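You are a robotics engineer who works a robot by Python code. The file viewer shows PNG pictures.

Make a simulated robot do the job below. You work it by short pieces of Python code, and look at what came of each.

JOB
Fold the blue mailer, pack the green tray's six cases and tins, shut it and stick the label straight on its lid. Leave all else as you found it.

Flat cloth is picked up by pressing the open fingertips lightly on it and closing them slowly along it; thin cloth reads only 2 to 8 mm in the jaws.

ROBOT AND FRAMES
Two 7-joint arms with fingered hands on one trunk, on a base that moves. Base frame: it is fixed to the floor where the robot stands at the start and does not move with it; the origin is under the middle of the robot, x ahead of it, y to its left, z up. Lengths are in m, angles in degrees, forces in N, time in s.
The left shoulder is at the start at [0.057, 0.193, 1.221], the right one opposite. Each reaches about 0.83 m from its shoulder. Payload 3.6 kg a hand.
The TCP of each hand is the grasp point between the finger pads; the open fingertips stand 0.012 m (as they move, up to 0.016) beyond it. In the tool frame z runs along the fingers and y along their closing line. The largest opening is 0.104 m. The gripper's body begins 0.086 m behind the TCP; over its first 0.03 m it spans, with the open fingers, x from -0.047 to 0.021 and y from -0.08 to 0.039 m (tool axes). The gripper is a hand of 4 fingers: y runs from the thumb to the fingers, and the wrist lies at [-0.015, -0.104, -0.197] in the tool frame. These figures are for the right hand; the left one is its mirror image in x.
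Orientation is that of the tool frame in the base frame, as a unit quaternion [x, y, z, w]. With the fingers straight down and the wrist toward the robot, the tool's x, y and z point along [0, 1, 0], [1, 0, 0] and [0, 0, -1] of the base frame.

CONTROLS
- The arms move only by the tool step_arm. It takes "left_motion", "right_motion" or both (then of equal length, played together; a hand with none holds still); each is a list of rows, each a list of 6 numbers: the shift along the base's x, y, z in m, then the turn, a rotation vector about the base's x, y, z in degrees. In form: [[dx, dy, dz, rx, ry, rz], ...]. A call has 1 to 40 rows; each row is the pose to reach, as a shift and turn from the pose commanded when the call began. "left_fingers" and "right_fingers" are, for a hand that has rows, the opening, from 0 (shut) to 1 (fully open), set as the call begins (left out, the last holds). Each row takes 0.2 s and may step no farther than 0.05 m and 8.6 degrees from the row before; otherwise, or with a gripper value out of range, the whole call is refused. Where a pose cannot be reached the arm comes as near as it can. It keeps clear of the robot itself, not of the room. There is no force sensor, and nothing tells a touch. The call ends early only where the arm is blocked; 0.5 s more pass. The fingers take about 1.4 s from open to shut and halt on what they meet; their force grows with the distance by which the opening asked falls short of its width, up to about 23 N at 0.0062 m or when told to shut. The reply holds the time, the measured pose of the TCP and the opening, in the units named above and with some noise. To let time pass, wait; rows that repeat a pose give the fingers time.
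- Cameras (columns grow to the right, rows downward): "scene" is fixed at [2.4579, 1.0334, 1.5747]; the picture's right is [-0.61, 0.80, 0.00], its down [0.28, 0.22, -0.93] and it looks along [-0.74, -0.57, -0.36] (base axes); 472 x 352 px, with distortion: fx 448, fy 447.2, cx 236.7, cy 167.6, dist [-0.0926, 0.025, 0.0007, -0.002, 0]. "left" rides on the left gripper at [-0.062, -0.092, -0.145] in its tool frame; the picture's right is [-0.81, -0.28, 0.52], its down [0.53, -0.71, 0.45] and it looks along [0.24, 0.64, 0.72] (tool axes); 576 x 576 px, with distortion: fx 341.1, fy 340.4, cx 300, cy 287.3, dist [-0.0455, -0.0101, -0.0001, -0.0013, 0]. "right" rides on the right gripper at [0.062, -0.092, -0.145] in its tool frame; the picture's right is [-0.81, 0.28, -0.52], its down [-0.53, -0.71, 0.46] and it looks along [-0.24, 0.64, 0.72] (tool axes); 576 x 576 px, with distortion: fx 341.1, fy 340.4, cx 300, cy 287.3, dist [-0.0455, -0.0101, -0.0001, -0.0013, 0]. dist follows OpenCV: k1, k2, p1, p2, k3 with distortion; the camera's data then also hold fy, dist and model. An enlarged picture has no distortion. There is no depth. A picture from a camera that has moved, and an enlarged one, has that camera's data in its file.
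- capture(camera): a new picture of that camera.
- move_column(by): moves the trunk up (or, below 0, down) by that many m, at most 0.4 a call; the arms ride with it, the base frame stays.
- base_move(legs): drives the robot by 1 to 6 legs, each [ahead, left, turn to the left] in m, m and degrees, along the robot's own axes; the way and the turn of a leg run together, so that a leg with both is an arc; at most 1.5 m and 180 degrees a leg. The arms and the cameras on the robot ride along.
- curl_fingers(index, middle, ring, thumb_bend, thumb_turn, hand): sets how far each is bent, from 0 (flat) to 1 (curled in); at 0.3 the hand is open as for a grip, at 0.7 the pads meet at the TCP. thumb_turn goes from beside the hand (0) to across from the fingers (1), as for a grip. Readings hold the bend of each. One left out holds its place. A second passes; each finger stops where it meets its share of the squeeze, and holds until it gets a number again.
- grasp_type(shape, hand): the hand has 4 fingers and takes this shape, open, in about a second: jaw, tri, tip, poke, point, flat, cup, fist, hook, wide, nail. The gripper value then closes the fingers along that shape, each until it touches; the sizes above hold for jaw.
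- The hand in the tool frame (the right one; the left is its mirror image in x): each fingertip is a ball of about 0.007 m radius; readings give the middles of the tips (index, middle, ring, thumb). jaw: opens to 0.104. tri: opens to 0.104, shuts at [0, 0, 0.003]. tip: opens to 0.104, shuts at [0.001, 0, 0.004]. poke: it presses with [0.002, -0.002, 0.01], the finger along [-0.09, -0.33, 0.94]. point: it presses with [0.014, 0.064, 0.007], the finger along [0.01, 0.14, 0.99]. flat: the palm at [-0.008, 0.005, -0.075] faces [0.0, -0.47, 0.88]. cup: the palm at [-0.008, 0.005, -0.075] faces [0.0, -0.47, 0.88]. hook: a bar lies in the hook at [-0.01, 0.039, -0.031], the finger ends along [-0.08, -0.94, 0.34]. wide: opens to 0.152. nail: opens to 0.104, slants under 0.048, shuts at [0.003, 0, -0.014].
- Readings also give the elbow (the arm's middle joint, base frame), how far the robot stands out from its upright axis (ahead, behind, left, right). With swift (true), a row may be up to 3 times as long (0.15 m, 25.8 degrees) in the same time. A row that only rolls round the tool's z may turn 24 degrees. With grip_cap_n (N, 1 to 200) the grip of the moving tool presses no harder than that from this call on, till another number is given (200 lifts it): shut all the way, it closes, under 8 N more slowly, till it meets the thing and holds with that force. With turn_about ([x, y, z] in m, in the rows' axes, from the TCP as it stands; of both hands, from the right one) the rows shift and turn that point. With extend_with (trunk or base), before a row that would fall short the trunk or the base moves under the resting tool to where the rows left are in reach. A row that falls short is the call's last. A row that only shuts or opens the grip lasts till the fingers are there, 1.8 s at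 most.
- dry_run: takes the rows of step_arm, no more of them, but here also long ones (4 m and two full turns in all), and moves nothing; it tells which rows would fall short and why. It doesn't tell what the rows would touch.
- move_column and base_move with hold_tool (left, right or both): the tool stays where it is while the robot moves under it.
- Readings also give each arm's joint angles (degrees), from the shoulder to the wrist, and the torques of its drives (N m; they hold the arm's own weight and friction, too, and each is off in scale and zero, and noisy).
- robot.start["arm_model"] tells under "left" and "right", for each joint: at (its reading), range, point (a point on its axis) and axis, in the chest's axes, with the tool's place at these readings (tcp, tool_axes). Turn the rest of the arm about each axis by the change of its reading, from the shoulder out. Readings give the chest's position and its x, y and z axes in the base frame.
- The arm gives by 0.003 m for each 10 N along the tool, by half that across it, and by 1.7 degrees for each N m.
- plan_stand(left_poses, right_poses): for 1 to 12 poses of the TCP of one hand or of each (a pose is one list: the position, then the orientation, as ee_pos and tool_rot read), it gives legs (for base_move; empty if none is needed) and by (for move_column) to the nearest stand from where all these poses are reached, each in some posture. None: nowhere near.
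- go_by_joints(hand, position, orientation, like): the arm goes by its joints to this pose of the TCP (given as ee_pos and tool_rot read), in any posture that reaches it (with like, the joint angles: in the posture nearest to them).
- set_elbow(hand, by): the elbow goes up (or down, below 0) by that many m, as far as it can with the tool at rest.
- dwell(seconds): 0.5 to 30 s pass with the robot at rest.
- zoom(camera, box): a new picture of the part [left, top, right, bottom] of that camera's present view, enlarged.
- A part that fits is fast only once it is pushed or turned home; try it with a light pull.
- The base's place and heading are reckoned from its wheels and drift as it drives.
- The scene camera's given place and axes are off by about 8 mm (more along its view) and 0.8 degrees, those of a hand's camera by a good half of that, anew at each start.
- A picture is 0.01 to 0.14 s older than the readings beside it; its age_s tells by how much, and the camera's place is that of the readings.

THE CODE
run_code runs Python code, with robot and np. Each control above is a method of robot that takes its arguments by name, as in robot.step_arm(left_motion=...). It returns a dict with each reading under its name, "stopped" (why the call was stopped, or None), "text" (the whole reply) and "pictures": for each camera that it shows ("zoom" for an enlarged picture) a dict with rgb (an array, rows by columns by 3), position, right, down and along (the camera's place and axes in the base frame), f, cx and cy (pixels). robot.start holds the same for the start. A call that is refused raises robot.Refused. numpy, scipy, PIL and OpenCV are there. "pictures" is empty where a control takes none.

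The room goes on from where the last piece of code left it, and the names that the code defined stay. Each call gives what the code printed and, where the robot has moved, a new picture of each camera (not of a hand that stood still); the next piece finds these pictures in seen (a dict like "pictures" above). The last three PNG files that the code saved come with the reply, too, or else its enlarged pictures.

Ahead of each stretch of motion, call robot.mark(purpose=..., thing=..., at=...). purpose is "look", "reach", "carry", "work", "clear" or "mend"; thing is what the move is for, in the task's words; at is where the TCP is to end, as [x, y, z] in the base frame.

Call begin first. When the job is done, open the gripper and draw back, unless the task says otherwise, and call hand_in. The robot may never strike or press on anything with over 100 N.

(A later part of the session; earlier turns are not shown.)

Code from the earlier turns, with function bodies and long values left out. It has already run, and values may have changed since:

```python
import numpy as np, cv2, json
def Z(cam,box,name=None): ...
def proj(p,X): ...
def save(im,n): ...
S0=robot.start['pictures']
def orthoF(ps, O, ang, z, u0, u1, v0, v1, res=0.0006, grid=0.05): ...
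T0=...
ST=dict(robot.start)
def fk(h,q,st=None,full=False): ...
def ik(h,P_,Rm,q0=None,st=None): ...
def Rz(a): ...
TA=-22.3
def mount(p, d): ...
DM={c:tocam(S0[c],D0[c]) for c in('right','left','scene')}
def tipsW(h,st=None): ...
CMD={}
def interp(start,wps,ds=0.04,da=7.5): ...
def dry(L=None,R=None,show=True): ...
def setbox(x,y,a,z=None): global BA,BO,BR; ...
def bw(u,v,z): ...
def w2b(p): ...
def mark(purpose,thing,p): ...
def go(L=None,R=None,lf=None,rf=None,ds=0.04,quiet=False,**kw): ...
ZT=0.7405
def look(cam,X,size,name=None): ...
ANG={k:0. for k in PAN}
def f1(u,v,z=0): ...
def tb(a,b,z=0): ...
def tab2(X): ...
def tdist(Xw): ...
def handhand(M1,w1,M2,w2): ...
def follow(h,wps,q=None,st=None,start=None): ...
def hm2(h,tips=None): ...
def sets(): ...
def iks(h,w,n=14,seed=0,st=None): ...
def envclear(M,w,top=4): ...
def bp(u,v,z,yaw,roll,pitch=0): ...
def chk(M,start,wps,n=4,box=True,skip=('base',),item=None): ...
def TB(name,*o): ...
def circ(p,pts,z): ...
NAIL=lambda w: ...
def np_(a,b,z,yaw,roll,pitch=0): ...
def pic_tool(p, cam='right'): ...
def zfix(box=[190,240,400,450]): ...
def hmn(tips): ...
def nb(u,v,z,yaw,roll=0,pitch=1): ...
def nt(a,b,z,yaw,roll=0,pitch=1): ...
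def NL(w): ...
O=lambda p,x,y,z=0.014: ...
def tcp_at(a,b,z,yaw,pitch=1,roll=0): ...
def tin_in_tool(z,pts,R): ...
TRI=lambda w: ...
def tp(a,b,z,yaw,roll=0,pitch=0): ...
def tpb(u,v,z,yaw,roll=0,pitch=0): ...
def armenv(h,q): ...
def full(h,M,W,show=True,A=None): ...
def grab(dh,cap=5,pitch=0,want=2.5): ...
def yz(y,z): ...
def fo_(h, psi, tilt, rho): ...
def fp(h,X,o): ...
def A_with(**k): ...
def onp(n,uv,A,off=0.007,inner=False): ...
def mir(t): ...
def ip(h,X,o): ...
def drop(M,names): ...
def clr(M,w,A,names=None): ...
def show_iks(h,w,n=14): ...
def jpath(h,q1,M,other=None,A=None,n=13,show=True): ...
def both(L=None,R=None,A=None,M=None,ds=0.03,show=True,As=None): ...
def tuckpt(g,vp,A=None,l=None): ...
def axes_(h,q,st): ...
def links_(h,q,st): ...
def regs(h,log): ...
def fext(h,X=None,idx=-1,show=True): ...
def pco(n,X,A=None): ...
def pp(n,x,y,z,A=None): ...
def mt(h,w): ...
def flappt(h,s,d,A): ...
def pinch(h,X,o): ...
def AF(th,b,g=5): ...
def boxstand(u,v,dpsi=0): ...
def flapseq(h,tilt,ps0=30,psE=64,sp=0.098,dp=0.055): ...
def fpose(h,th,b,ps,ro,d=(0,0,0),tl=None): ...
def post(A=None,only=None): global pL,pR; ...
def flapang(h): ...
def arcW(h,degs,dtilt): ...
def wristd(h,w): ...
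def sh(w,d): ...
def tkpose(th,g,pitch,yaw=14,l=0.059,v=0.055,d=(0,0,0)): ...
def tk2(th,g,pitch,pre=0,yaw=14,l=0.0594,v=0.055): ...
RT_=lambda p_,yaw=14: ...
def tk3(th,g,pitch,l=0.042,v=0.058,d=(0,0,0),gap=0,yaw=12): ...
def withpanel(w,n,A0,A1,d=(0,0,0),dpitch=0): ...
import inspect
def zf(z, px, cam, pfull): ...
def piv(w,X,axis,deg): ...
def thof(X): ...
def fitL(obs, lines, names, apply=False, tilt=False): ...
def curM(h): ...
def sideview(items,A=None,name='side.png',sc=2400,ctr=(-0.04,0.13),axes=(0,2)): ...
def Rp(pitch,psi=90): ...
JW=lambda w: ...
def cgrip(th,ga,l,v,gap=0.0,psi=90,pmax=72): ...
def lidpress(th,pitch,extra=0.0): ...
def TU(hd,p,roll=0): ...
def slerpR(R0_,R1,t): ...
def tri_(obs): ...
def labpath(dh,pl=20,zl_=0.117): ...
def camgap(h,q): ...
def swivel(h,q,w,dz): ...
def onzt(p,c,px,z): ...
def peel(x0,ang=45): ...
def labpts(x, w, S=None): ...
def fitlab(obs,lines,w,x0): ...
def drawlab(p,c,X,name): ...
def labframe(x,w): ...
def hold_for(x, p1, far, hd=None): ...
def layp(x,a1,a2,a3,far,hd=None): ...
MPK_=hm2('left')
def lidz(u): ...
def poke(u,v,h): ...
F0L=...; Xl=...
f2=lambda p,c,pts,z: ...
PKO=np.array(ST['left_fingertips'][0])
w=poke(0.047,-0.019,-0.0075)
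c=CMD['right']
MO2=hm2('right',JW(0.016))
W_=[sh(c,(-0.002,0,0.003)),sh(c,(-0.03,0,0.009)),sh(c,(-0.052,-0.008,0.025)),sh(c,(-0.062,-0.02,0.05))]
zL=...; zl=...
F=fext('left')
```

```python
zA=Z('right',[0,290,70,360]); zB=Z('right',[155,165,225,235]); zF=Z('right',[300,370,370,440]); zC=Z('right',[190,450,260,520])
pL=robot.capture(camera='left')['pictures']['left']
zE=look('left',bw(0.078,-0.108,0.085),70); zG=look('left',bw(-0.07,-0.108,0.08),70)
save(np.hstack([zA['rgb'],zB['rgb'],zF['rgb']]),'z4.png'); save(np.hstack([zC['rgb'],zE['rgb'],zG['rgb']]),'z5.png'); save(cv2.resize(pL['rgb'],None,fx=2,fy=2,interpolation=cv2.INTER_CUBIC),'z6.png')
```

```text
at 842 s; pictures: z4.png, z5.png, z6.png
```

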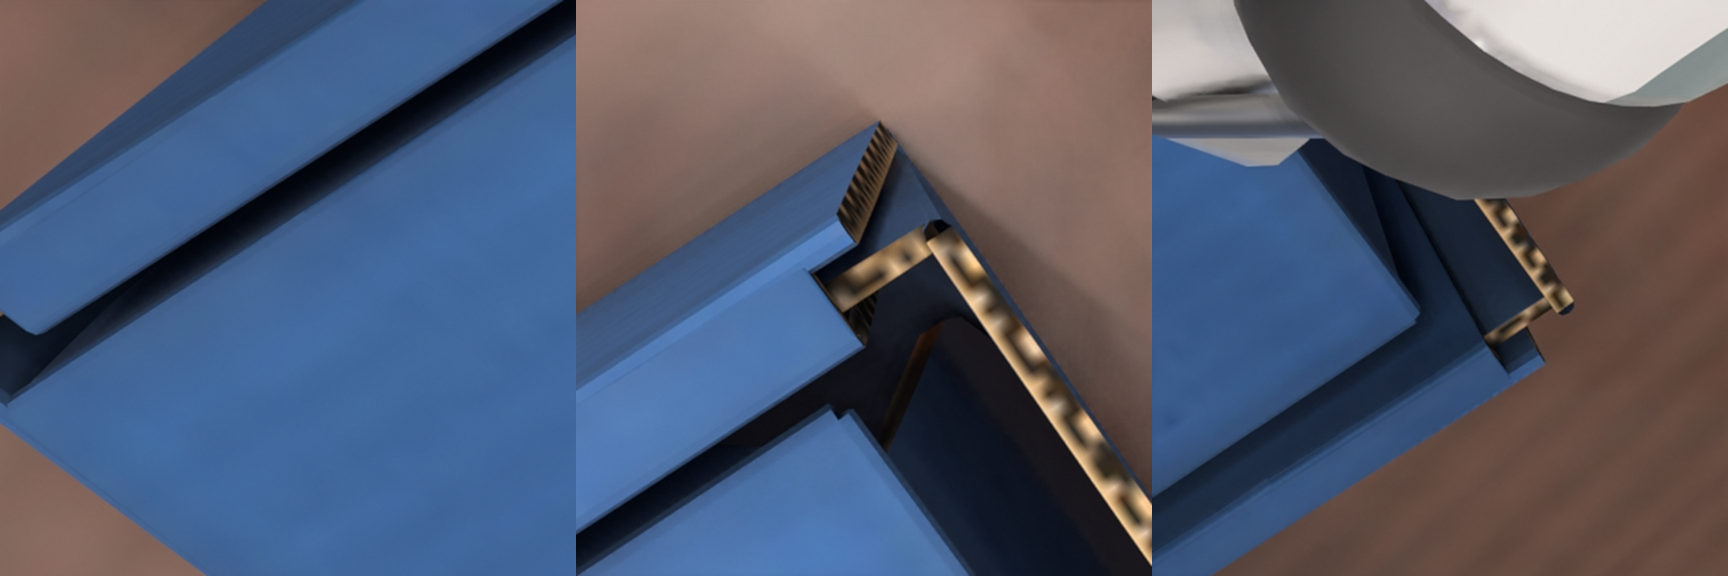

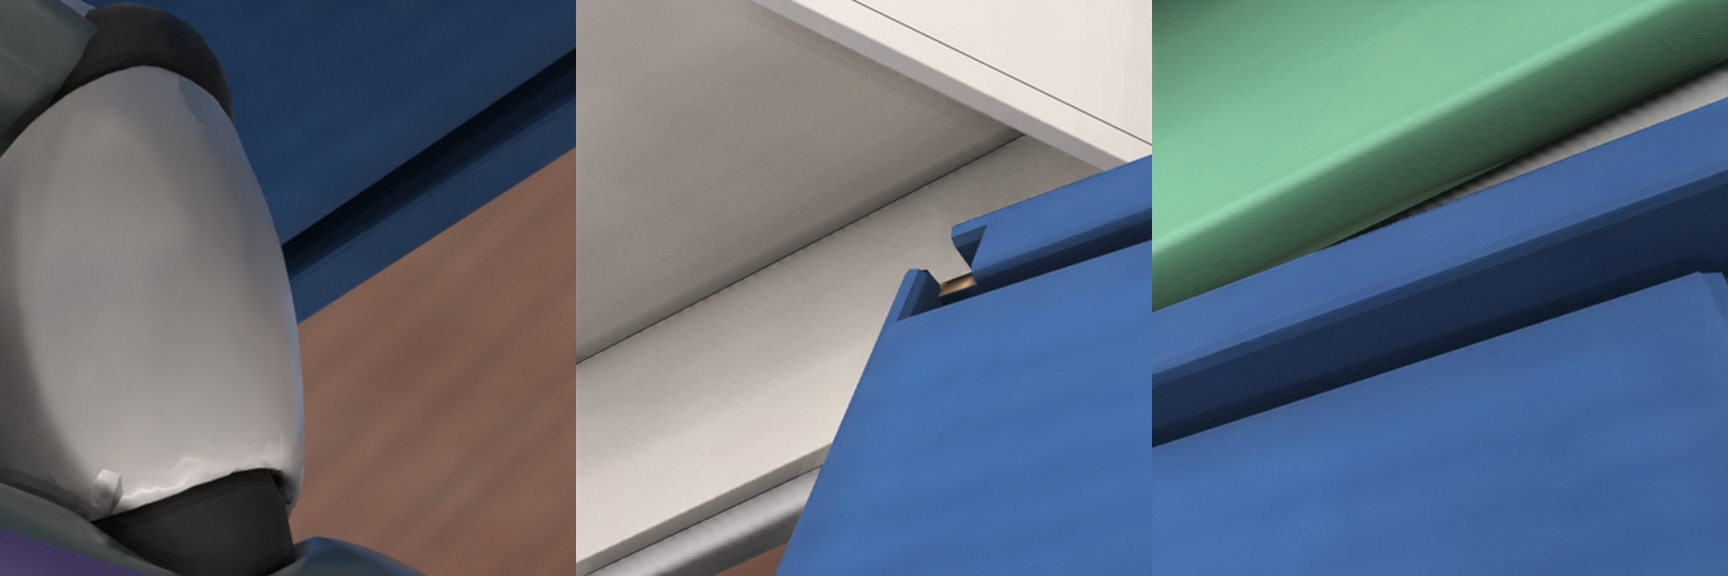

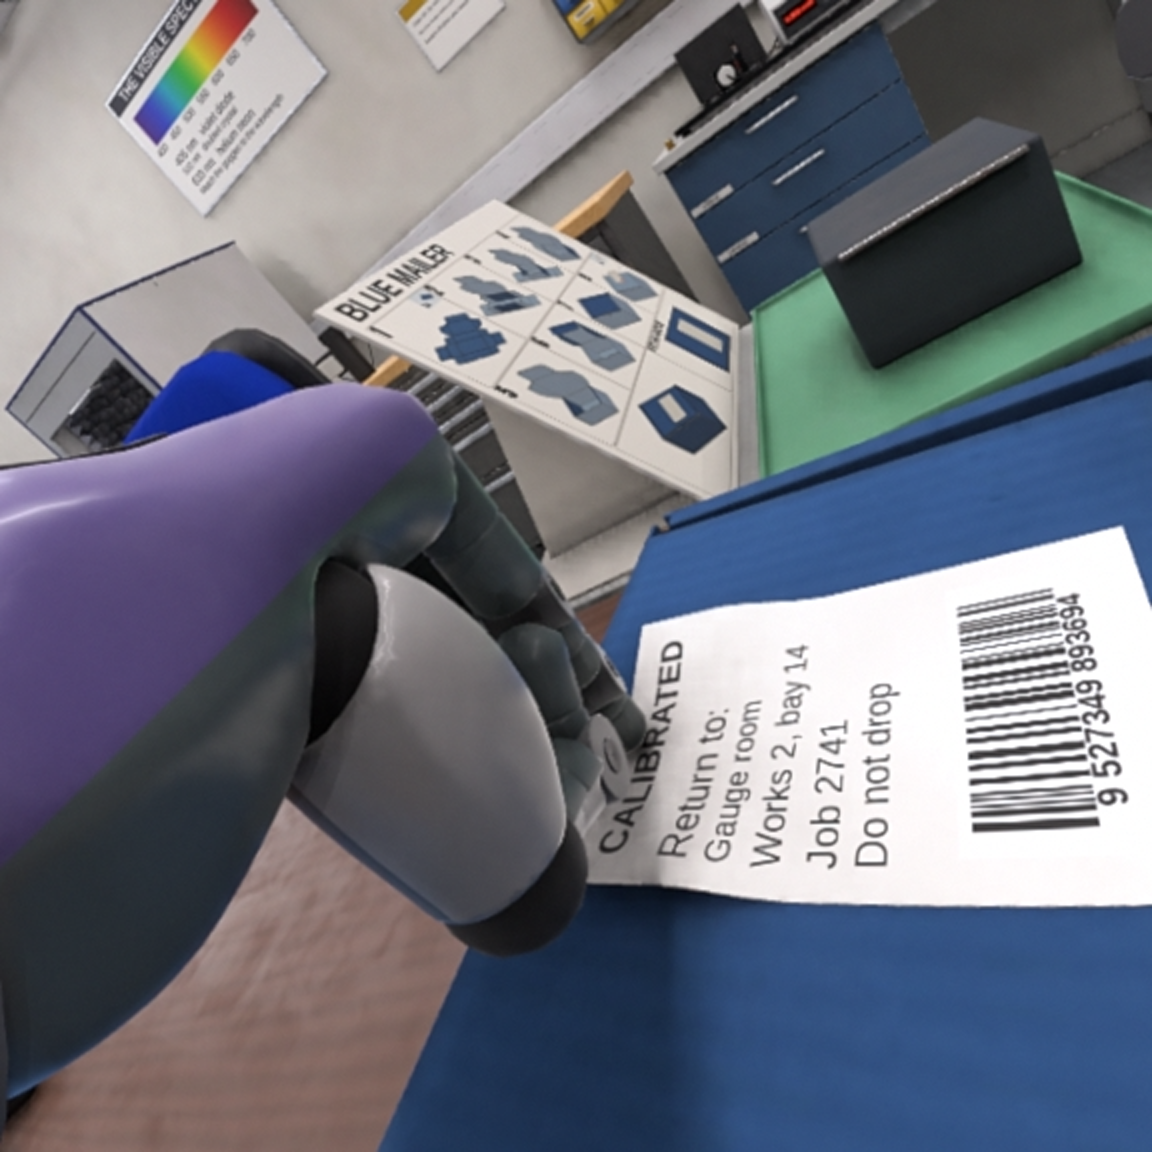

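```python
for nm,o in(('BR',[(zA,'right',(8,408)),(zE,'left',(322,320))]),('FR',[(zB,'right',(257,410)),(zG,'left',(548,272))])):
    Y,e=tri_(o); print(nm,np.round(w2b(Y),4),e)
for zb,zf_ in((0.084,0.079),(0.083,0.077)):
    print([np.round(w2b(onzt(p,'right',px,z))[:2],4).tolist() for p,px,z in((zA,(8,408),zb),(zB,(257,410),zf_),(zF,(264,320),zf_))],[np.round(w2b(onzt(p,'left',px,z))[:2],4).tolist() for p,px,z in((zE,(322,320),zb),(zG,(548,272),zf_))])
    print('  R',f2(zl,'right',((430,58),(548,197)),zf_+0.001),f2(zl,'right',((267,168),),zf_+0.003),f2(zl,'right',((393,322),),zf_+0.003),' L',f2(zL,'left',((528,131),(574,456)),zf_+0.001),f2(zL,'left',((268,190),(245,442)),zf_+0.003))
```

```text
BR [ 0.0782 -0.1087  0.0813] [0.9, 0.9]
FR [-0.0727 -0.1142  0.0765] [0.5, 0.5]
[[0.077, -0.1088], [-0.0727, -0.1146], [-0.0806, 0.1022]] [[0.0731, -0.1035], [-0.073, -0.11]]
  R [[-0.0605, -0.0621], [-0.0655, 0.0131]] [[0.0074, -0.0587]] [[0.014, 0.0252]]  L [[-0.061, -0.0596], [-0.0573, 0.0164]] [[0.0024, -0.0559], [-0.0044, 0.0202]]
[[0.0779, -0.1087], [-0.0723, -0.1144], [-0.0804, 0.1043]] [[0.0745, -0.1052], [-0.0731, -0.1132]]
  R [[-0.0601, -0.0614], [-0.0652, 0.0145]] [[0.0084, -0.0579]] [[0.0151, 0.0267]]  L [[-0.0609, -0.0619], [-0.0572, 0.0154]] [[0.0037, -0.0582], [-0.0033, 0.0193]]
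at 842 s; pictures: none, as the robot has not moved
```

```python
setbox(*bw(-0.0085,-0.0025,0)[:2],BA+2.0); print(np.round(tab2(BO),4),round(BA-TA,1))
def lidz(u): return 0.0835-(0.082-u)/0.149*0.006
RPL=CMD['left'][1]; cur=w2b(CMD['left'][0]+RPL@PKO); print(np.round(cur,4))
W_=[poke(cur[0]-0.002,cur[1],0.012),poke(0.02,-0.019,0.02),poke(0.005,-0.019,0.016)]
print(handhand(MPK_,poke(-0.04,-0.045,0),hm2('right'),CMD['right']),handhand(MPK_,poke(0.0,-0.019,0.016),hm2('right'),CMD['right']))
mark('work','label',poke(0.005,-0.019,0)[0])
r=go(L=[(*W_[0],0.007),(*W_[1],0.015),(*W_[2],0.012)]); F0L=fext('left')
Xl=bw(0.01,-0.019,0.083); zl=look('right',Xl,260,'z1.png'); zL=look('left',Xl,330,'z2.png'); zs=look('scene',Xl,45,'z3.png')
```

```text
[0.2023 0.2297 0.    ] -11.3
[ 0.0549 -0.0184  0.0833]
(3, 'palm', 'thumbT') (50, 'palm', 'thumb6')
left t 844.2 box [ 0.0081 -0.0162  0.1069] err mm [ 2.2 -0.5  0.7] deg [ 0.1 -0.1  0.1] open 0.0 bend [0.71, 0.93, 0.95, 1.0, 1.0]
   q [120.4, 19.0, -121.3, 83.3, 11.0, -3.6, 85.7] tau [15.25, 0.29, 6.38, -1.54, 0.02, 0.15, 0.06]
   tips [[-0.0014, -0.0006, 0.0036], [0.0092, -0.0036, -0.0464], [0.0249, -0.0072, -0.055], [-0.0056, -0.0031, -0.0413]]
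left F (box axes) [ 0.2 -1.1  0.3] +- [0.5 0.7 0.5] misfit [-2.4  2.3  2.9  1.5 -1.5 -0.5  0.4]
at 844 s; pictures: scene, left, z1.png, z2.png, z3.png
```

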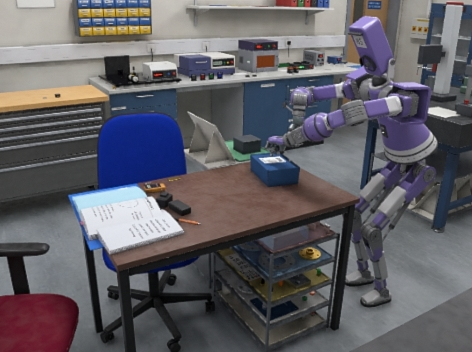

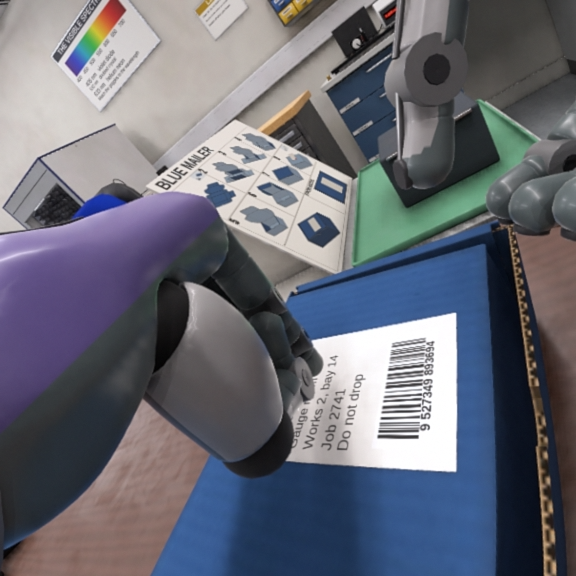

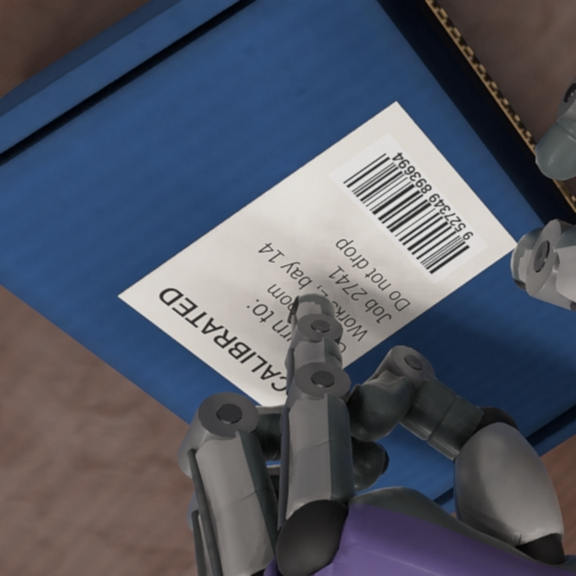

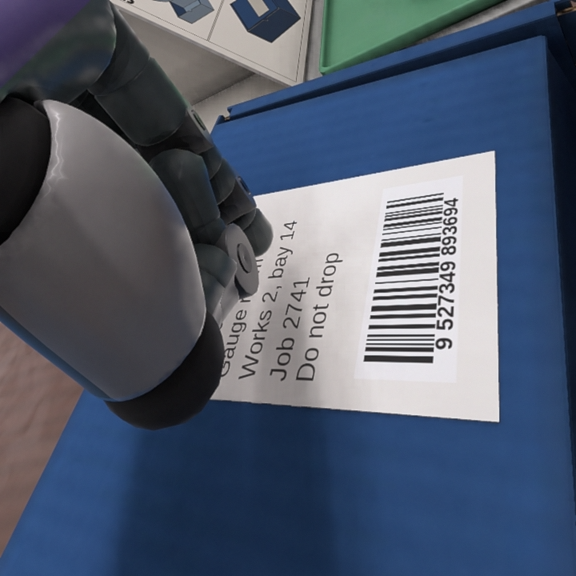

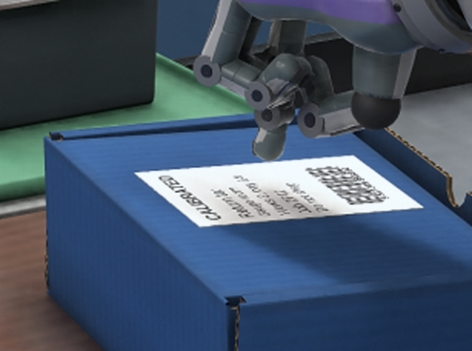

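```python
pL=robot.capture(camera='left')['pictures']['left']
zf_=0.0775
P1=np.array(f2(zL,'left',((495,151),(499,421),(255,194),(213,399)),0.079)); P2=np.array(f2(zL,'left',((544,37),(222,121)),0.080)); P3=np.array(f2(zL,'left',((546,45),(570,440)),zf_))
print('left cam: label',P1.tolist(),'lid right edge',P2.tolist(),'lid front edge',P3.tolist())
print('right cam: label',f2(zl,'right',((396,101),(516,243)),0.0785),f2(zl,'right',((118,296),(265,406)),0.083),'lid right',f2(zl,'right',((2,165),(250,4)),0.082),'lid back',f2(zl,'right',((2,281),(190,424)),0.0835))
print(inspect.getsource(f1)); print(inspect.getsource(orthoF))
for k in ['T0','T1','T2','T3','T4','T5','T6','T7','S0','B0','B1','D0','W0','C0']:
    v=globals().get(k); print(k,type(v).__name__, (list(v.keys())[:8] if isinstance(v,dict) else ''))
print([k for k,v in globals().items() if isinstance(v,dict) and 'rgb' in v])
```

```text
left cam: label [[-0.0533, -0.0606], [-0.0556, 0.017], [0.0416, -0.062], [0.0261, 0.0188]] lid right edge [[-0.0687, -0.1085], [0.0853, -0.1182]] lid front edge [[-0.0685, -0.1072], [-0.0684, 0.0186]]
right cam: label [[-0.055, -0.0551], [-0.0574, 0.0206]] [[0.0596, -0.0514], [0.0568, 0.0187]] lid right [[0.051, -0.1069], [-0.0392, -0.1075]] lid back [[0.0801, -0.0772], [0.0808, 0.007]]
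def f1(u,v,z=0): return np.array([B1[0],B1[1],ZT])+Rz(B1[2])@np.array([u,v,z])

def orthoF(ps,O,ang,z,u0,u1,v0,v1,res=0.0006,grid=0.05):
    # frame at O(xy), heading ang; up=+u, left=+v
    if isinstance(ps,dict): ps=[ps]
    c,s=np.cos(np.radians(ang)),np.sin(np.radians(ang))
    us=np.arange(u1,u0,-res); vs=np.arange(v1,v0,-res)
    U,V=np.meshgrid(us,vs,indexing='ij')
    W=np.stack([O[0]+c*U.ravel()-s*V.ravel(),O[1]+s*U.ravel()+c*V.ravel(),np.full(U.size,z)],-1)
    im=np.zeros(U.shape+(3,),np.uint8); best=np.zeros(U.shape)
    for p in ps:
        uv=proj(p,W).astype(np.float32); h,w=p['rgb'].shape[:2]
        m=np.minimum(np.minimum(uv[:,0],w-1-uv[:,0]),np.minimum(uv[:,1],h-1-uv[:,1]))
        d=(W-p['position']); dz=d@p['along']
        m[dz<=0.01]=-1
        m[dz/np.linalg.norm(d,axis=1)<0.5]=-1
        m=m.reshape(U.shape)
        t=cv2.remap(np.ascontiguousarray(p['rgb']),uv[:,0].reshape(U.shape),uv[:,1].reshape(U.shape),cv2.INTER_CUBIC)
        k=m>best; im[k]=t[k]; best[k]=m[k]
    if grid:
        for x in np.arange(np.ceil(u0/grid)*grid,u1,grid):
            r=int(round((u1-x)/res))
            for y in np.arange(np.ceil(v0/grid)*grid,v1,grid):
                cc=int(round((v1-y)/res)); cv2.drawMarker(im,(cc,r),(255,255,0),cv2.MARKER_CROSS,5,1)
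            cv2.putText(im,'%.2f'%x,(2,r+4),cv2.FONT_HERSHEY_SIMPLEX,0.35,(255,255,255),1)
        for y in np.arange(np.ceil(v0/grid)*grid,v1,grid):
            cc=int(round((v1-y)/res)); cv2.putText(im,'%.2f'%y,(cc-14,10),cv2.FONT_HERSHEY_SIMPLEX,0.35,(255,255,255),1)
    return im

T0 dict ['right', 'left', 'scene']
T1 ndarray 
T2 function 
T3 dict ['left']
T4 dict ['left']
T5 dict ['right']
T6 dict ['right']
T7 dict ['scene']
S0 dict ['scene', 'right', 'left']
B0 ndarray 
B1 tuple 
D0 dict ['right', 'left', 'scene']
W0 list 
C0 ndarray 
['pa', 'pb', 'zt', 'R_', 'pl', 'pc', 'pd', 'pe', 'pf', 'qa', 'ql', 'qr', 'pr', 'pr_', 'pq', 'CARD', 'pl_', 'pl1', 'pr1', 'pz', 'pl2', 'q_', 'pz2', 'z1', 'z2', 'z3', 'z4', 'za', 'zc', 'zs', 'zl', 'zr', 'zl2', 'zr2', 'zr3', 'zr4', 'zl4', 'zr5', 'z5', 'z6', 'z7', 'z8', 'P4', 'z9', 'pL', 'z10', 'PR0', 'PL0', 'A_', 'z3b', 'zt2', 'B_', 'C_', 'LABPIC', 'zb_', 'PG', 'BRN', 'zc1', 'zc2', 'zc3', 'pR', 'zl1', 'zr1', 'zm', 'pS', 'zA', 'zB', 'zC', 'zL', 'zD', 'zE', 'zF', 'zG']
at 844 s; pictures: none, as the robot has not moved
```

```python
pS=robot.capture(camera='scene')['pictures']['scene']
print(np.round(tab2(f1(0.368,-0.157)),4),np.round(tab2(f1(0.374,-0.203)),4))
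st=robot.start['pictures'] if 'pictures' in robot.start else None; print(st and list(st.keys()))
c0=proj(mount(pS,DM['scene']),f1(0.37,-0.18))[0]; print(c0)
def crop(p,c,w=40,h=24,s=12): 
    x0,y0=int(c[0]-w/2),int(c[1]-h/2); return cv2.resize(p['rgb'][y0:y0+h,x0:x0+w],None,fx=s,fy=s,interpolation=cv2.INTER_CUBIC)
save(np.vstack([np.hstack([crop(st['scene'],c0),crop(T0['scene'],c0)]),np.hstack([crop(S0['scene'],c0),crop(pS,c0)])]),'z4.png')
# which stored pictures see the plate's place
for k,v in list(globals().items()):
    ps=[(k,v)] if isinstance(v,dict) and 'rgb' in v else [(k+'.'+str(kk),vv) for kk,vv in v.items() if isinstance(vv,dict) and 'rgb' in vv] if isinstance(v,dict) else []
    for n,p in ps:
        try:
            X=f1(0.37,-0.18); d=X-p['position']; c=proj(p,X)[0]; H_,W__=p['rgb'].shape[:2]
            if d@p['along']/np.linalg.norm(d)>0.55 and 0<c[0]<W__ and 0<c[1]<H_: print(n,np.round(c),'dist',round(float(np.linalg.norm(d)),2),'f',round(p['f']),'z',round(float(p['position'][2]-ZT),2),end=' | ')
        except Exception as e: pass
```

```text
[0.6535 0.0842 0.    ] [0.6474 0.0382 0.    ]
['scene', 'right', 'left']
[174.968  180.9245]
Traceback (most recent call last):
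  File "code525", line 7, in <module>
    save(np.vstack([np.hstack([crop(st['scene'],c0),crop(T0['scene'],c0)]),np.hstack([crop(S0['scene'],c0),crop(pS,c0)])]),'z4.png')
                                                    ~~~~^^^^^^^^^^^^^^^^
  File "code525", line 6, in crop
    x0,y0=int(c[0]-w/2),int(c[1]-h/2); return cv2.resize(p['rgb'][y0:y0+h,x0:x0+w],None,fx=s,fy=s,interpolation=cv2.INTER_CUBIC)
                                                         ~^^^^^^^
TypeError: list indices must be integers or slices, not str
at 844 s; pictures: none, as the robot has not moved
```

```python
def allpics():
    for k,v in list(globals().items()):
        def walk(n,v,dep):
            if isinstance(v,dict) and 'rgb' in v and 'position' in v: yield n,v
            elif dep<3 and isinstance(v,dict) and len(v)<40:
                for kk,vv in v.items(): yield from walk(n+'.'+str(kk),vv,dep+1)
            elif dep<3 and isinstance(v,(list,tuple)) and len(v)<60:
                for i,vv in enumerate(v): yield from walk(n+'[%d]'%i,vv,dep+1)
        if k not in('LOG','robot'): yield from walk(k,v,0)
SEE=[]
for n,p in allpics():
    X=f1(0.37,-0.18); d=X-p['position']; c=proj(p,X)[0]; H_,W__=p['rgb'].shape[:2]
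    if d@p['along']/np.linalg.norm(d)>0.55 and 0<c[0]<W__ and 0<c[1]<H_: SEE.append((n,p)); print(n,np.round(c),'dist',round(float(np.linalg.norm(d)),2),'f',round(p['f']),'z',round(float(p['position'][2]-ZT),2))
```

```text
.] dist 0.79 f 341 z 0.2
SEE[11259715][1] [  1. 536.] dist 0.79 f 341 z 0.2
SEE[11259716][1] [566. 370.] dist 0.64 f 341 z 0.2
SEE[11259717][1] [570. 374.] dist 0.64 f 341 z 0.2
SEE[11259718][1] [522. 248.] dist 0.69 f 341 z 0.18
SEE[11259719][1] [175. 182.] dist 2.17 f 448 z 0.83
SEE[11259720][1] [175. 182.] dist 2.17 f 448 z 0.83
SEE[11259721][1] [141. 396.] dist 0.64 f 341 z 0.21
SEE[11259722][1] [175. 182.] dist 2.17 f 448 z 0.83
SEE[11259723][1] [395. 261.] dist 0.87 f 341 z 0.16
SEE[11259724][1] [175. 182.] dist 2.17 f 448 z 0.83
SEE[11259725][1] [420. 197.] dist 0.89 f 341 z 0.34
SEE[11259726][1] [ 39. 147.] dist 2.17 f 2673 z 0.83
SEE[11259727][1] [41. 97.] dist 2.17 f 2652 z 0.83
SEE[11259728][1] [175. 182.] dist 2.17 f 448 z 0.83
SEE[11259729][1] [420. 197.] dist 0.89 f 341 z 0.34
SEE[11259730][1] [175. 182.] dist 2.17 f 448 z 0.83
SEE[11259731][1] [420. 197.] dist 0.89 f 341 z 0.34
SEE[11259732][1] [224. 362.] dist 0.9 f 341 z 0.27
SEE[11259733][1] [174.  82.] dist 0.75 f 341 z 0.28
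SEE[11259734][1] [237. 147.] dist 2.17 f 2661 z 0.83
SEE[11259735][1] [237.  67.] dist 2.17 f 2648 z 0.83
SEE[11259736][1] [386. 310.] dist 0.96 f 341 z 0.24
SEE[11259737][1] [232. 196.] dist 0.93 f 341 z 0.1
SEE[11259738][1] [199. 119.] dist 0.8 f 341 z 0.17
SEE[11259739][1] [523. 358.] dist 0.65 f 341 z 0.18
SEE[11259740][1] [175. 182.] dist 2.17 f 448 z 0.83
SEE[11259741][1] [175. 182.] dist 2.17 f 448 z 0.83
SEE[11259742][1] [175. 182.] dist 2.17 f 448 z 0.83
SEE[11259743][1] [175. 182.] dist 2.17 f 448 z 0.83
SEE[11259744][1] [175. 182.] dist 2.17 f 448 z 0.83
SEE[11259745][1] [175. 182.] dist 2.17 f 448 z 0.83
SEE[11259746][1] [199. 119.] dist 0.8 f 341 z 0.17
SEE[11259747][1] [532. 501.] dist 0.56 f 341 z 0.18
SEE[11259748][1] [141. 396.] dist 0.64 f 341 z 0.21
SEE[11259749][1] [280. 129.] dist 0.82 f 341 z 0.21
SEE[11259750][1] [396. 261.] dist 0.87 f 341 z 0.16
SEE[11259751][1] [  1. 536.] dist 0.79 f 341 z 0.2
SEE[11259752][1] [  1. 536.] dist 0.79 f 341 z 0.2
SEE[11259753][1] [  1. 536.] dist 0.79 f 341 z 0.2
SEE[11259754][1] [  1. 536.] dist 0.79 f 341 z 0.2
SEE[11259755][1] [  1. 536.] dist 0.79 f 341 z 0.2
SEE[11259756][1] [566. 370.] dist 0.64 f 341 z 0.2
SEE[11259757][1] [570. 374.] dist 0.64 f 341 z 0.2
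SEE[11259758][1] [522. 248.] dist 0.69 f 341 z 0.18
SEE[11259759][1] [175. 182.] dist 2.17 f 448 z 0.83
SEE[11259760][1] [175. 182.] dist 2.17 f 448 z 0.83
SEE[11259761][1] [141. 396.] dist 0.64 f 341 z 0.21
SEE[11259762][1] [175. 182.] dist 2.17 f 448 z 0.83
SEE[11259763][1] [395. 261.] dist 0.87 f 341 z 0.16
SEE[11259764][1] [175. 182.] dist 2.17 f 448 z 0.83
SEE[11259765][1] [420. 197.] dist 0.89 f 341 z 0.34
SEE[11259766][1] [ 39. 147.] dist 2.17 f 2673 z 0.83
SEE[11259767][1] [41. 97.] dist 2.17 f 2652 z 0.83
SEE[11259768][1] [175. 182.] dist 2.17 f 448 z 0.83
SEE[11259769][1] [420. 197.] dist 0.89 f 341 z 0.34
SEE[11259770][1] [175. 182.] dist 2.17 f 448 z 0.83
SEE[11259771][1] [420. 197.] dist 0.89 f 341 z 0.34
SEE[11259772][1] [224. 362.] dist 0.9 f 341 z 0.27
SEE[11259773][1] [174.  82.] dist 0.75 f 341 z 0.28
SEE[11259774][1] [237. 147.] dist 2.17 f 2661 z 0.83
SEE[11259775][1] [237.  67.] dist 2.17 f 2648 z 0.83
SEE[11259776][1] [386. 310.] dist 0.96 f 341 z 0.24
SEE[11259777][1] [232. 196.] dist 0.93 f 341 z 0.1
SEE[11259778][1] [199. 119.] dist 0.8 f 341 z 0.17
SEE[11259779][1] [523. 358.] dist 0.65 f 341 z 0.18
SEE[11259780][1] [175. 182.] dist 2.17 f 448 z 0.83
SEE[11259781][1] [175. 182.] dist 2.17 f 448 z 0.83
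SEE[11259782][1] [175. 182.] dist 2.17 f 448 z 0.83
SEE[11259783][1] [175. 182.] dist 2.17 f 448 z 0.83
SEE[11259784][1] [175. 182.] dist 2.17 f 448 z 0.83
SEE[11259785][1] [175. 182.] dist 2.17 f 448 z 0.83
SEE[11259786][1] [199. 119.] dist 0.8 f 341 z 0.17
SEE[11259787][1] [532. 501.] dist 0.56 f 341 z 0.18
SEE[11259788][1] [141. 396.] dist 0.64 f 341 z 0.21
SEE[11259789][1] [280. 129.] dist 0.82 f 341 z 0.21
SEE[11259790][1] [396. 261.] dist 0.87 f 341 z 0.16
SEE[11259791][1] [  1. 536.] dist 0.79 f 341 z 0.2
SEE[11259792][1] [  1. 536.] dist 0.79 f 341 z 0.2
SEE[11259793][1] [  1. 536.] dist 0.79 f 341 z 0.2
SEE[11259794][1] [  1. 536.] dist 0.79 f 341 z 0.2
SEE[11259795][1] [  1. 536.] dist 0.79 f 341 z 0.2
SEE[11259796][1] [566. 370.] dist 0.64 f 341 z 0.2
SEE[11259797][1] [570. 374.] dist 0.64 f 341 z 0.2
SEE[11259798][1] [522. 248.] dist 0.69 f 341 z 0.18
SEE[11259799][1] [175. 182.] dist 2.17 f 448 z 0.83
SEE[11259800][1] [175. 182.] dist 2.17 f 448 z 0.83
SEE[11259801][1] [141. 396.] dist 0.64 f 341 z 0.21
SEE[11259802][1] [175. 182.] dist 2.17 f 448 z 0.83
SEE[11259803][1] [395. 261.] dist 0.87 f 341 z 0.16
SEE[11259804][1] [175. 182.] dist 2.17 f 448 z 0.83
SEE[11259805][1] [420. 197.] dist 0.89 f 341 z 0.34
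SEE[11259806][1] [ 39. 147.] dist 2.17 f 2673 z 0.83
SEE[11259807][1] [41. 97.] dist 2.17 f 2652 z 0.83
SEE[11259808][1] [175. 182.] dist 2.17 f 448 z 0.83
SEE[11259809][1] [420. 197.] dist 0.89 f 341 z 0.34
SEE[11259810][1] [175. 182.] dist 2.17 f 448 z 0.83
SEE[11259811][1] [420. 197.] dist 0.89 f 341 z 0.34
SEE[11259812][1] [224. 362.] dist 0.9 f 341 z 0.27
SEE[11259813][1] [174.  82.] dist 0.75 f 341 z 0.28
SEE[11259814][1] [237. 147.] dist 2.17 f 2661 z 0.83
SEE[11259815][1] [237.  67.] dist 2.17 f 2648 z 0.83
SEE[11259816][1] [386. 310.] dist 0.96 f 341 z 0.24
SEE[11259817][1] [232. 196.] dist 0.93 f 341 z 0.1
SEE[11259818][1] [199. 119.] dist 0.8 f 341 z 0.17
SEE[11259819][1] [523. 358.] dist 0.65 f 341 z 0.18
SEE[11259820][1] [175. 182.] dist 2.17 f 448 z 0.83
SEE[11259821][1] [175. 182.] dist 2.17 f 448 z 0.83
SEE[11259822][1] [175. 182.] dist 2.17 f 448 z 0.83
SEE[11259823][1] [175. 182.] dist 2.17 f 448 z 0.83
SEE[11259824][1] [175. 182.] dist 2.17 f 448 z 0.83
SEE[11259825][1] [175. 182.] dist 2.17 f 448 z 0.83
SEE[11259826][1] [199. 119.] dist 0.8 f 341 z 0.17
SEE[11259827][1] [532. 501.] dist 0.56 f 341 z 0.18
SEE[11259828][1] [141. 396.] dist 0.64 f 341 z 0.21
SEE[11259829][1] [280. 129.] dist 0.82 f 341 z 0.21
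SEE[11259830][1] [396. 261.] dist 0.87 f 341 z 0.16
SEE[11259831][1] [  1. 536.] dist 0.79 f 341 z 0.2
SEE[11259832][1] [  1. 536.] dist 0.79 f 341 z 0.2
SEE[11259833][1] [  1. 536.] dist 0.79 f 341 z 0.2
SEE[11259834][1] [  1. 536.] dist 0.79 f 341 z 0.2
SEE[11259835][1] [  1. 536.] dist 0.79 f 341 z 0.2
SEE[11259836][1] [566. 370.] dist 0.64 f 341 z 0.2
SEE[11259837][1] [570. 374.] dist 0.64 f 341 z 0.2
SEE[11259838][1] [522. 248.] dist 0.69 f 341 z 0.18
SEE[11259839][1] [175. 182.] dist 2.17 f 448 z 0.83
SEE[11259840][1] [175. 182.] dist 2.17 f 448 z 0.83
SEE[11259841][1] [141. 396.] dist 0.64 f 341 z 0.21
SEE[11259842][1] [175. 182.] dist 2.17 f 448 z 0.83
SEE[11259843][1] [395. 261.] dist 0.87 f 341 z 0.16
SEE[11259844][1] [175. 182.] dist 2.17 f 448 z 0.83
SEE[11259845][1] [420. 197.] dist 0.89 f 341 z 0.34
SEE[11259846][1] [ 39. 147.] dist 2.17 f 2673 z 0.83
SEE[11259847][1] [41. 97.] dist 2.17 f 2652 z 0.83
SEE[11259848][1] [175. 182.] dist 2.17 f 448 z 0.83
SEE[11259849][1] [420. 197.] dist 0.89 f 341 z 0.34
SEE[11259850][1] [175. 182.] dist 2.17 f 448 z 0.83
SEE[11259851][1] [420. 197.] dist 0.89 f 341 z 0.34
SEE[11259852][1] [224. 362.] dist 0.9 f 341 z 0.27
SEE[11259853][1] [174.  82.] dist 0.75 f 341 z 0.28
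SEE[11259854][1] [237. 147.] dist 2.17 f 2661 z 0.83
SEE[11259855][1] [237.  67.] dist 2.17 f 2648 z 0.83
SEE[11259856][1] [386. 310.] dist 0.96 f 341 z 0.24
SEE[11259857][1] [232. 196.] dist 0.93 f 341 z 0.1
SEE[11259858][1] Traceback (most recent call last):
  File "code526", line 13, in <module>
    if d@p['along']/np.linalg.norm(d)>0.55 and 0<c[0]<W__ and 0<c[1]<H_: SEE.append((n,p)); print(n,np.round(c),'dist',round(float(np.linalg.norm(d)),2),'f',round(p['f']),'z',round(float(p['position'][2]-ZT),2))
                                                                                            ~~~~~^^^^^^^^^^^^^^^^^^^^^^^^^^^^^^^^^^^^^^^^^^^^^^^^^^^^^^^^^^^^^^^^^^^^^^^^^^^^^^^^^^^^^^^^^^^^^^^^^^^^^^^^^^^^^^^^^^
<run_path>.BrokenOff: this piece has run for an hour
at 844 s; pictures: none, as the robot has not moved
```

```python
KEEP=[]
for n_,p_ in SEE[:80]:
    if not n_.startswith('SEE'): KEEP.append((n_,p_))
del SEE; import gc; gc.collect()
print(len(KEEP))
for i,(n_,p_) in enumerate(KEEP): print(i,n_,round(p_['f']),round(float(np.linalg.norm(f1(0.37,-0.18)-p_['position'])),2),end=' | ')
```

```text
40
0 seen.scene 448 2.17 | 1 seen.left 341 0.64 | 2 P.scene 448 2.17 | 3 P.left 341 0.87 | 4 S0.scene 448 2.17 | 5 S0.right 341 0.89 | 6 T0.scene[0] 2673 2.17 | 7 T0.scene[1] 2652 2.17 | 8 ST.pictures.scene 448 2.17 | 9 ST.pictures.right 341 0.89 | 10 st.scene 448 2.17 | 11 st.right 341 0.89 | 12 pl 341 0.9 | 13 pr 341 0.75 | 14 T7.scene[0] 2661 2.17 | 15 T7.scene[1] 2648 2.17 | 16 pl_ 341 0.96 | 17 pl1 341 0.93 | 18 pl2 341 0.8 | 19 q_ 341 0.65 | 20 rr[0].pictures.scene 448 2.17 | 21 rr[1].pictures.scene 448 2.17 | 22 rr[2].pictures.scene 448 2.17 | 23 rr[3].pictures.scene 448 2.17 | 24 rr[4].pictures.scene 448 2.17 | 25 rr[5].pictures.scene 448 2.17 | 26 P0.left 341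 0.8 | 27 P4 341 0.56 | 28 pL 341 0.64 | 29 P5.left 341 0.82 | 30 PL0 341 0.87 | 31 obsL[0][0] 341 0.79 | 32 obsL[1][0] 341 0.79 | 33 obsL[2][0] 341 0.79 | 34 obsL[3][0] 341 0.79 | 35 obsL[4][0] 341 0.79 | 36 C_ 341 0.64 | 37 PG 341 0.64 | 38 BRN 341 0.69 | 39 pS 448 2.17 |
at 844 s; pictures: none, as the robot has not moved
```

```python
KD=dict(KEEP); zn=look('scene',f1(0.37,-0.18),79)
def orthoT(p,cam,a0,a1,b0,b1,z=0.002,res=0.0004):
    q=mount(p,DM[cam]); return orthoF(q,tb(0,0)[:2],TA,ZT+z,a0,a1,b0,b1,res=res,grid=0)
def platefit(im,a1,b1,res=0.0004):
    h=cv2.cvtColor(im,cv2.COLOR_RGB2HSV).astype(float); y=(im[...,0].astype(float)+im[...,1])/2-im[...,2]
    m=(y>0.5*(np.percentile(y,99.5)+np.median(y))).astype(np.uint8); n,lab,stt,cen=cv2.connectedComponentsWithStats(m); k=1+np.argmax(stt[1:,4])
    r_,c_=np.nonzero(lab==k); P_=np.c_[a1-r_*res,b1-c_*res]; rect=cv2.minAreaRect((P_*1000).astype(np.float32)); w_,v_=np.linalg.eigh(np.cov(P_.T))
    return np.round(P_.mean(0),4),round(float(np.degrees(np.arctan(v_[1,1]/v_[0,1]))),1),np.round(np.sqrt(12*w_),4),np.round(rect[1],1),round(rect[2],1)
ims=[]
for nm,p,cam in(('first0',KD['T0.scene[0]'],'scene'),('first1',KD['T0.scene[1]'],'scene'),('now',zn,'scene'),('first right',KD['S0.right'],'right')):
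    im=orthoT(p,cam,0.56,0.74,-0.02,0.15); print(nm,platefit(im,0.74,0.15)); ims.append(im)
save(np.hstack(ims),'z4.png')
pa_=look('left',f1(0.374,-0.203),60,'z5.png')
```

```text
first0 (array([0.6548, 0.0835]), 23.9, array([0.0348, 0.0604]), array([62.7, 36.7]), 25.3)
first1 (array([0.6548, 0.0834]), 24.0, array([0.0347, 0.0605]), array([62.6, 36.7]), 25.6)
now (array([0.7272, 0.1029]), 78.2, array([0.018 , 0.0699]), array([77.4, 23. ]), 78.7)
first right (array([0.6821, 0.1292]), -5.7, array([0.0387, 0.1374]), array([ 53.2, 140.8]), 90.0)
at 844 s; pictures: z4.png, z5.png
```

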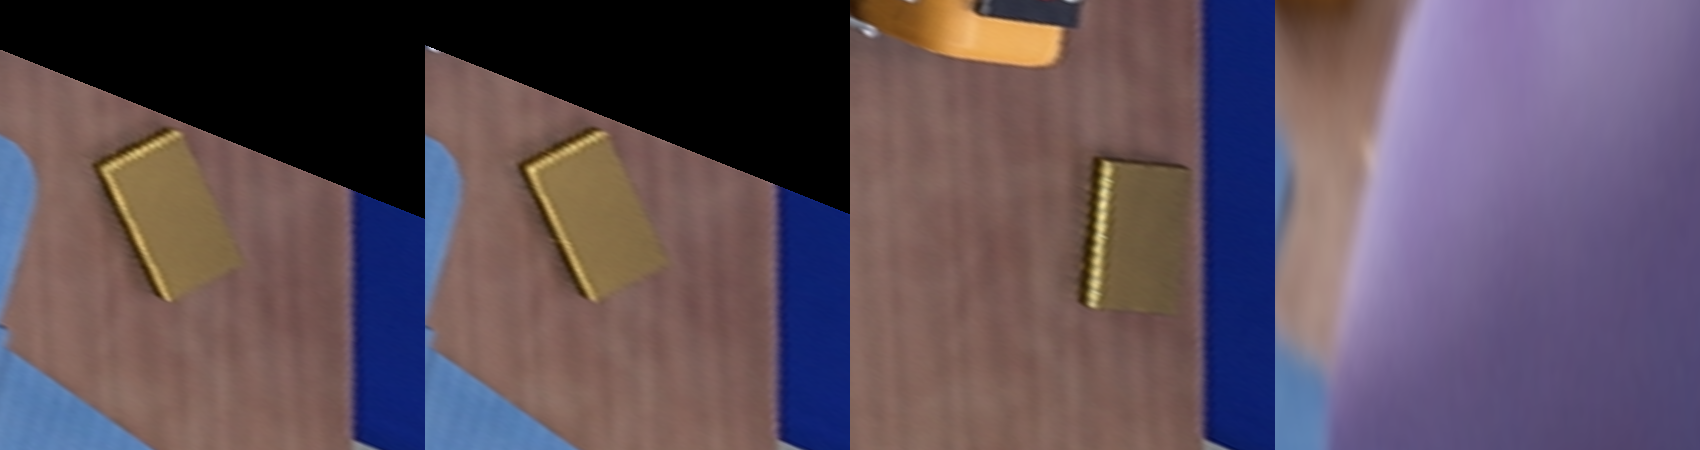

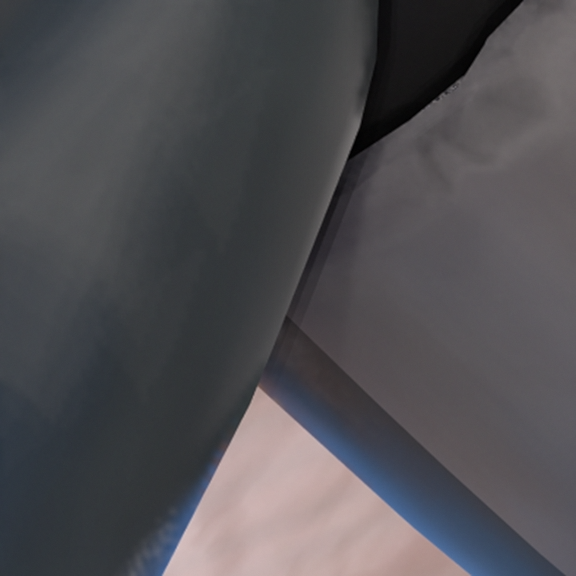

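```python
print(np.round(tab2(np.array([0,0,ZT])),3), np.round(tab2(np.r_[ST['robot x, y, heading'][:2],ZT]),3), ST['robot x, y, heading'][2]-TA)
def FT_(hd,p):  # fingers on top, heading hd (table), pitched down p
    hd_,p_=np.radians([hd,p]); z=np.array([np.cos(hd_)*np.cos(p_),np.sin(hd_)*np.cos(p_),-np.sin(p_)]); y=np.array([np.cos(hd_)*np.sin(p_),np.sin(hd_)*np.sin(p_),np.cos(p_)])
    return Rz(TA)@np.array([np.cross(y,z),y,z]).T
q0=np.array(ST['right_joint angles'],float)
wend=(tb(0.12,0.03,0.19),FT_(-35,62))
sol=iks('right',wend,n=12); print([np.round(q).astype(int).tolist() for q in sol])
q1=ik('right',wend[0],wend[1],[60,25,-45,110,0,-80,20])[0]; print(np.round(q1))
MRo=hm2('right'); WR_=[]
for t in np.linspace(0,1,9)[1:]:
    q=q0+(q1-q0)*t; w=fk('right',q,None)[:2]; WR_.append(w)
    print(round(t,2),np.round(tab2(w[0]),3),camgap('right',q)[1],clr(MRo,w,ANG)[0],envclear(MRo,w,1)[0],int((tdist(MRo[1]@w[1].T+w[0])-MRo[2]).min()*1000),handhand(MPK_,poke(-0.046,-0.019,0),MRo,w))
dry(R=WR_)
```

```text
[-0.487  0.033  0.   ] [-0.344  0.449  0.   ] -14.8
[[42, 9, 4, 127, -9, -78, 16], [-33, 123, 36, 127, 13, -73, 119], [47, 44, -19, 127, -1, -81, 53]]
[ 43.  32. -10. 127.  -4. -81.  40.]
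0.12 [0.127 0.201 0.165] 0.085 52.4 (250, 'rimL', 'index7') 134 (1, 'palm', 'ringT')
0.25 [0.141 0.187 0.174] 0.074 60.5 (248, 'rimL', 'indexT') 143 (-16, 'palm', 'ring7')
0.38 [0.149 0.17  0.18 ] 0.067 73.7 (240, 'rimL', 'thumbT') 153 (-12, 'palm', 'middle4')
0.5 [0.151 0.151 0.185] 0.072 84.1 (226, 'label', 'thumbT') 163 (5, 'palm', 'index3')
0.62 [0.149 0.13  0.187] 0.084 86.9 (209, 'label', 'thumbT') 171 (34, 'middle1', 'index4')
0.75 [0.144 0.104 0.187] 0.092 91.4 (190, 'label', 'thumbT') 174 (75, 'middle2', 'index5')
0.88 [0.136 0.071 0.188] 0.093 100.1 (160, 'label', 'ringT') 172 (121, 'index1', 'thumb2')
1.0 [0.12 0.03 0.19] 0.082 118.9 (128, 'label', 'ringT') 172 (137, 'palm', 'cam')
right hand would fall short: row 7, 8 (row 7: joint 7 at its end (1 is at the shoulder); short by 0.016 m and 154.0 degrees; another posture of the arm reaches the last pose; with extend_with the robot looks for a place from which the rows are in reach)
at 844 s; pictures: scene
```

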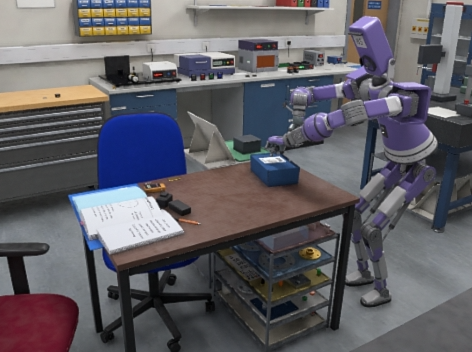

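```python
WR2=[(w[0]+Rz(TA)@np.array([-0.01,-0.055,0.0])*np.sin(np.pi*(i+1)/8),w[1]) for i,w in enumerate(WR_)]
print([ (int(camgap('right',q)[1]*1000),round(float(e),1)) for q,e,an in follow('right',WR2)],[handhand(MPK_,CMD['left'],MRo,w)[0] for w in WR2],[handhand(MPK_,poke(-0.046,-0.019,0),MRo,w)[0] for w in WR2],[min(clr(MRo,w,ANG)[0],envclear(MRo,w,1)[0][0]) for w in WR2])
PKO=np.array(ST['left_fingertips'][0])
def lab(u,v,h):  # label-aligned coordinates
    return poke(u-0.031*(v+0.019),v+0.031*u,h)
DP=-0.003
if dry(R=WR2[:4]).startswith('every'):
    mark('clear','label',WR2[-1][0])
    r=go(R=WR2[:4],ds=0.03,quiet=True)
    WLs=[(*lab(0.028,-0.019,0.006),0.01),(*lab(0.028,-0.019,DP),0.003),(*lab(-0.046,-0.019,DP),0.008)]
    if not r.get('stopped') and dry(L=[w[:2] for w in WLs],R=WR2[4:]).startswith('every'):
        mark('work','label',WLs[-1][0])
        r=go(L=WLs,R=WR2[4:],ds=0.03); fext('left'); print(np.round(w2b(tipsW('left')[0]),4))
        zL=look('left',bw(-0.01,-0.019,0.08),400,'z2.png'); zs=look('scene',Xl,45,'z3.png')
```

```text
[(88, 0.0), (82, 0.0), (80, 0.0), (85, 0.0), (92, 0.0), (94, 0.0), (87, 0.0), (74, 0.0)] [56, 46, 46, 57, 73, 98, 136, 158] [11, 14, 29, 52, 75, 107, 139, 137] [52.4, 60.5, 69.3, 78.5, 89.4, 101.2, 111.9, 118.9]
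every row is in reach
every row is in reach
left t 852.1 box [-0.0429 -0.0202  0.0883] err mm [ 2.2 -1.2  2.4] deg [-0.  -0.3  0.2] open 0.0 bend [0.71, 0.93, 0.95, 1.0, 1.0]
   q [115.9, 22.5, -118.0, 94.1, 5.2, -13.6, 86.0] tau [11.27, -0.6, 4.25, 0.11, -0.01, 0.19, -0.03]
   tips [[-0.0014, 0.0002, 0.0025], [0.0092, -0.0036, -0.0464], [0.0249, -0.0072, -0.055], [-0.0056, -0.0031, -0.0413]]
right t 852.1 box [-0.0425 -0.2122  0.1926] err mm [-0.9 -0.3  2.6] deg [-0.1  0.2  0.2] open 0.0165 bend [0.64, 0.64, 0.64, 0.63, 1.0]
   q [49.1, 47.6, -22.4, 127.6, 1.1, -81.4, 57.0] tau [11.28, 5.61, 5.27, 3.68, -0.99, 0.51, -0.03]
   tips [[0.0061, 0.015, 0.0037], [-0.0114, 0.0156, 0.0042], [-0.0276, 0.0152, 0.0003], [0.0012, -0.0161, 0.0034]]
left F (box axes) [-0.1 -2.2 -5.6] +- [0.5 0.8 0.6] misfit [-3.   2.4  2.2  0.5 -1.4 -0.4  1.8]
[-0.0436 -0.0219  0.0861]
at 852 s; pictures: scene, right, left, z2.png, z3.png
```

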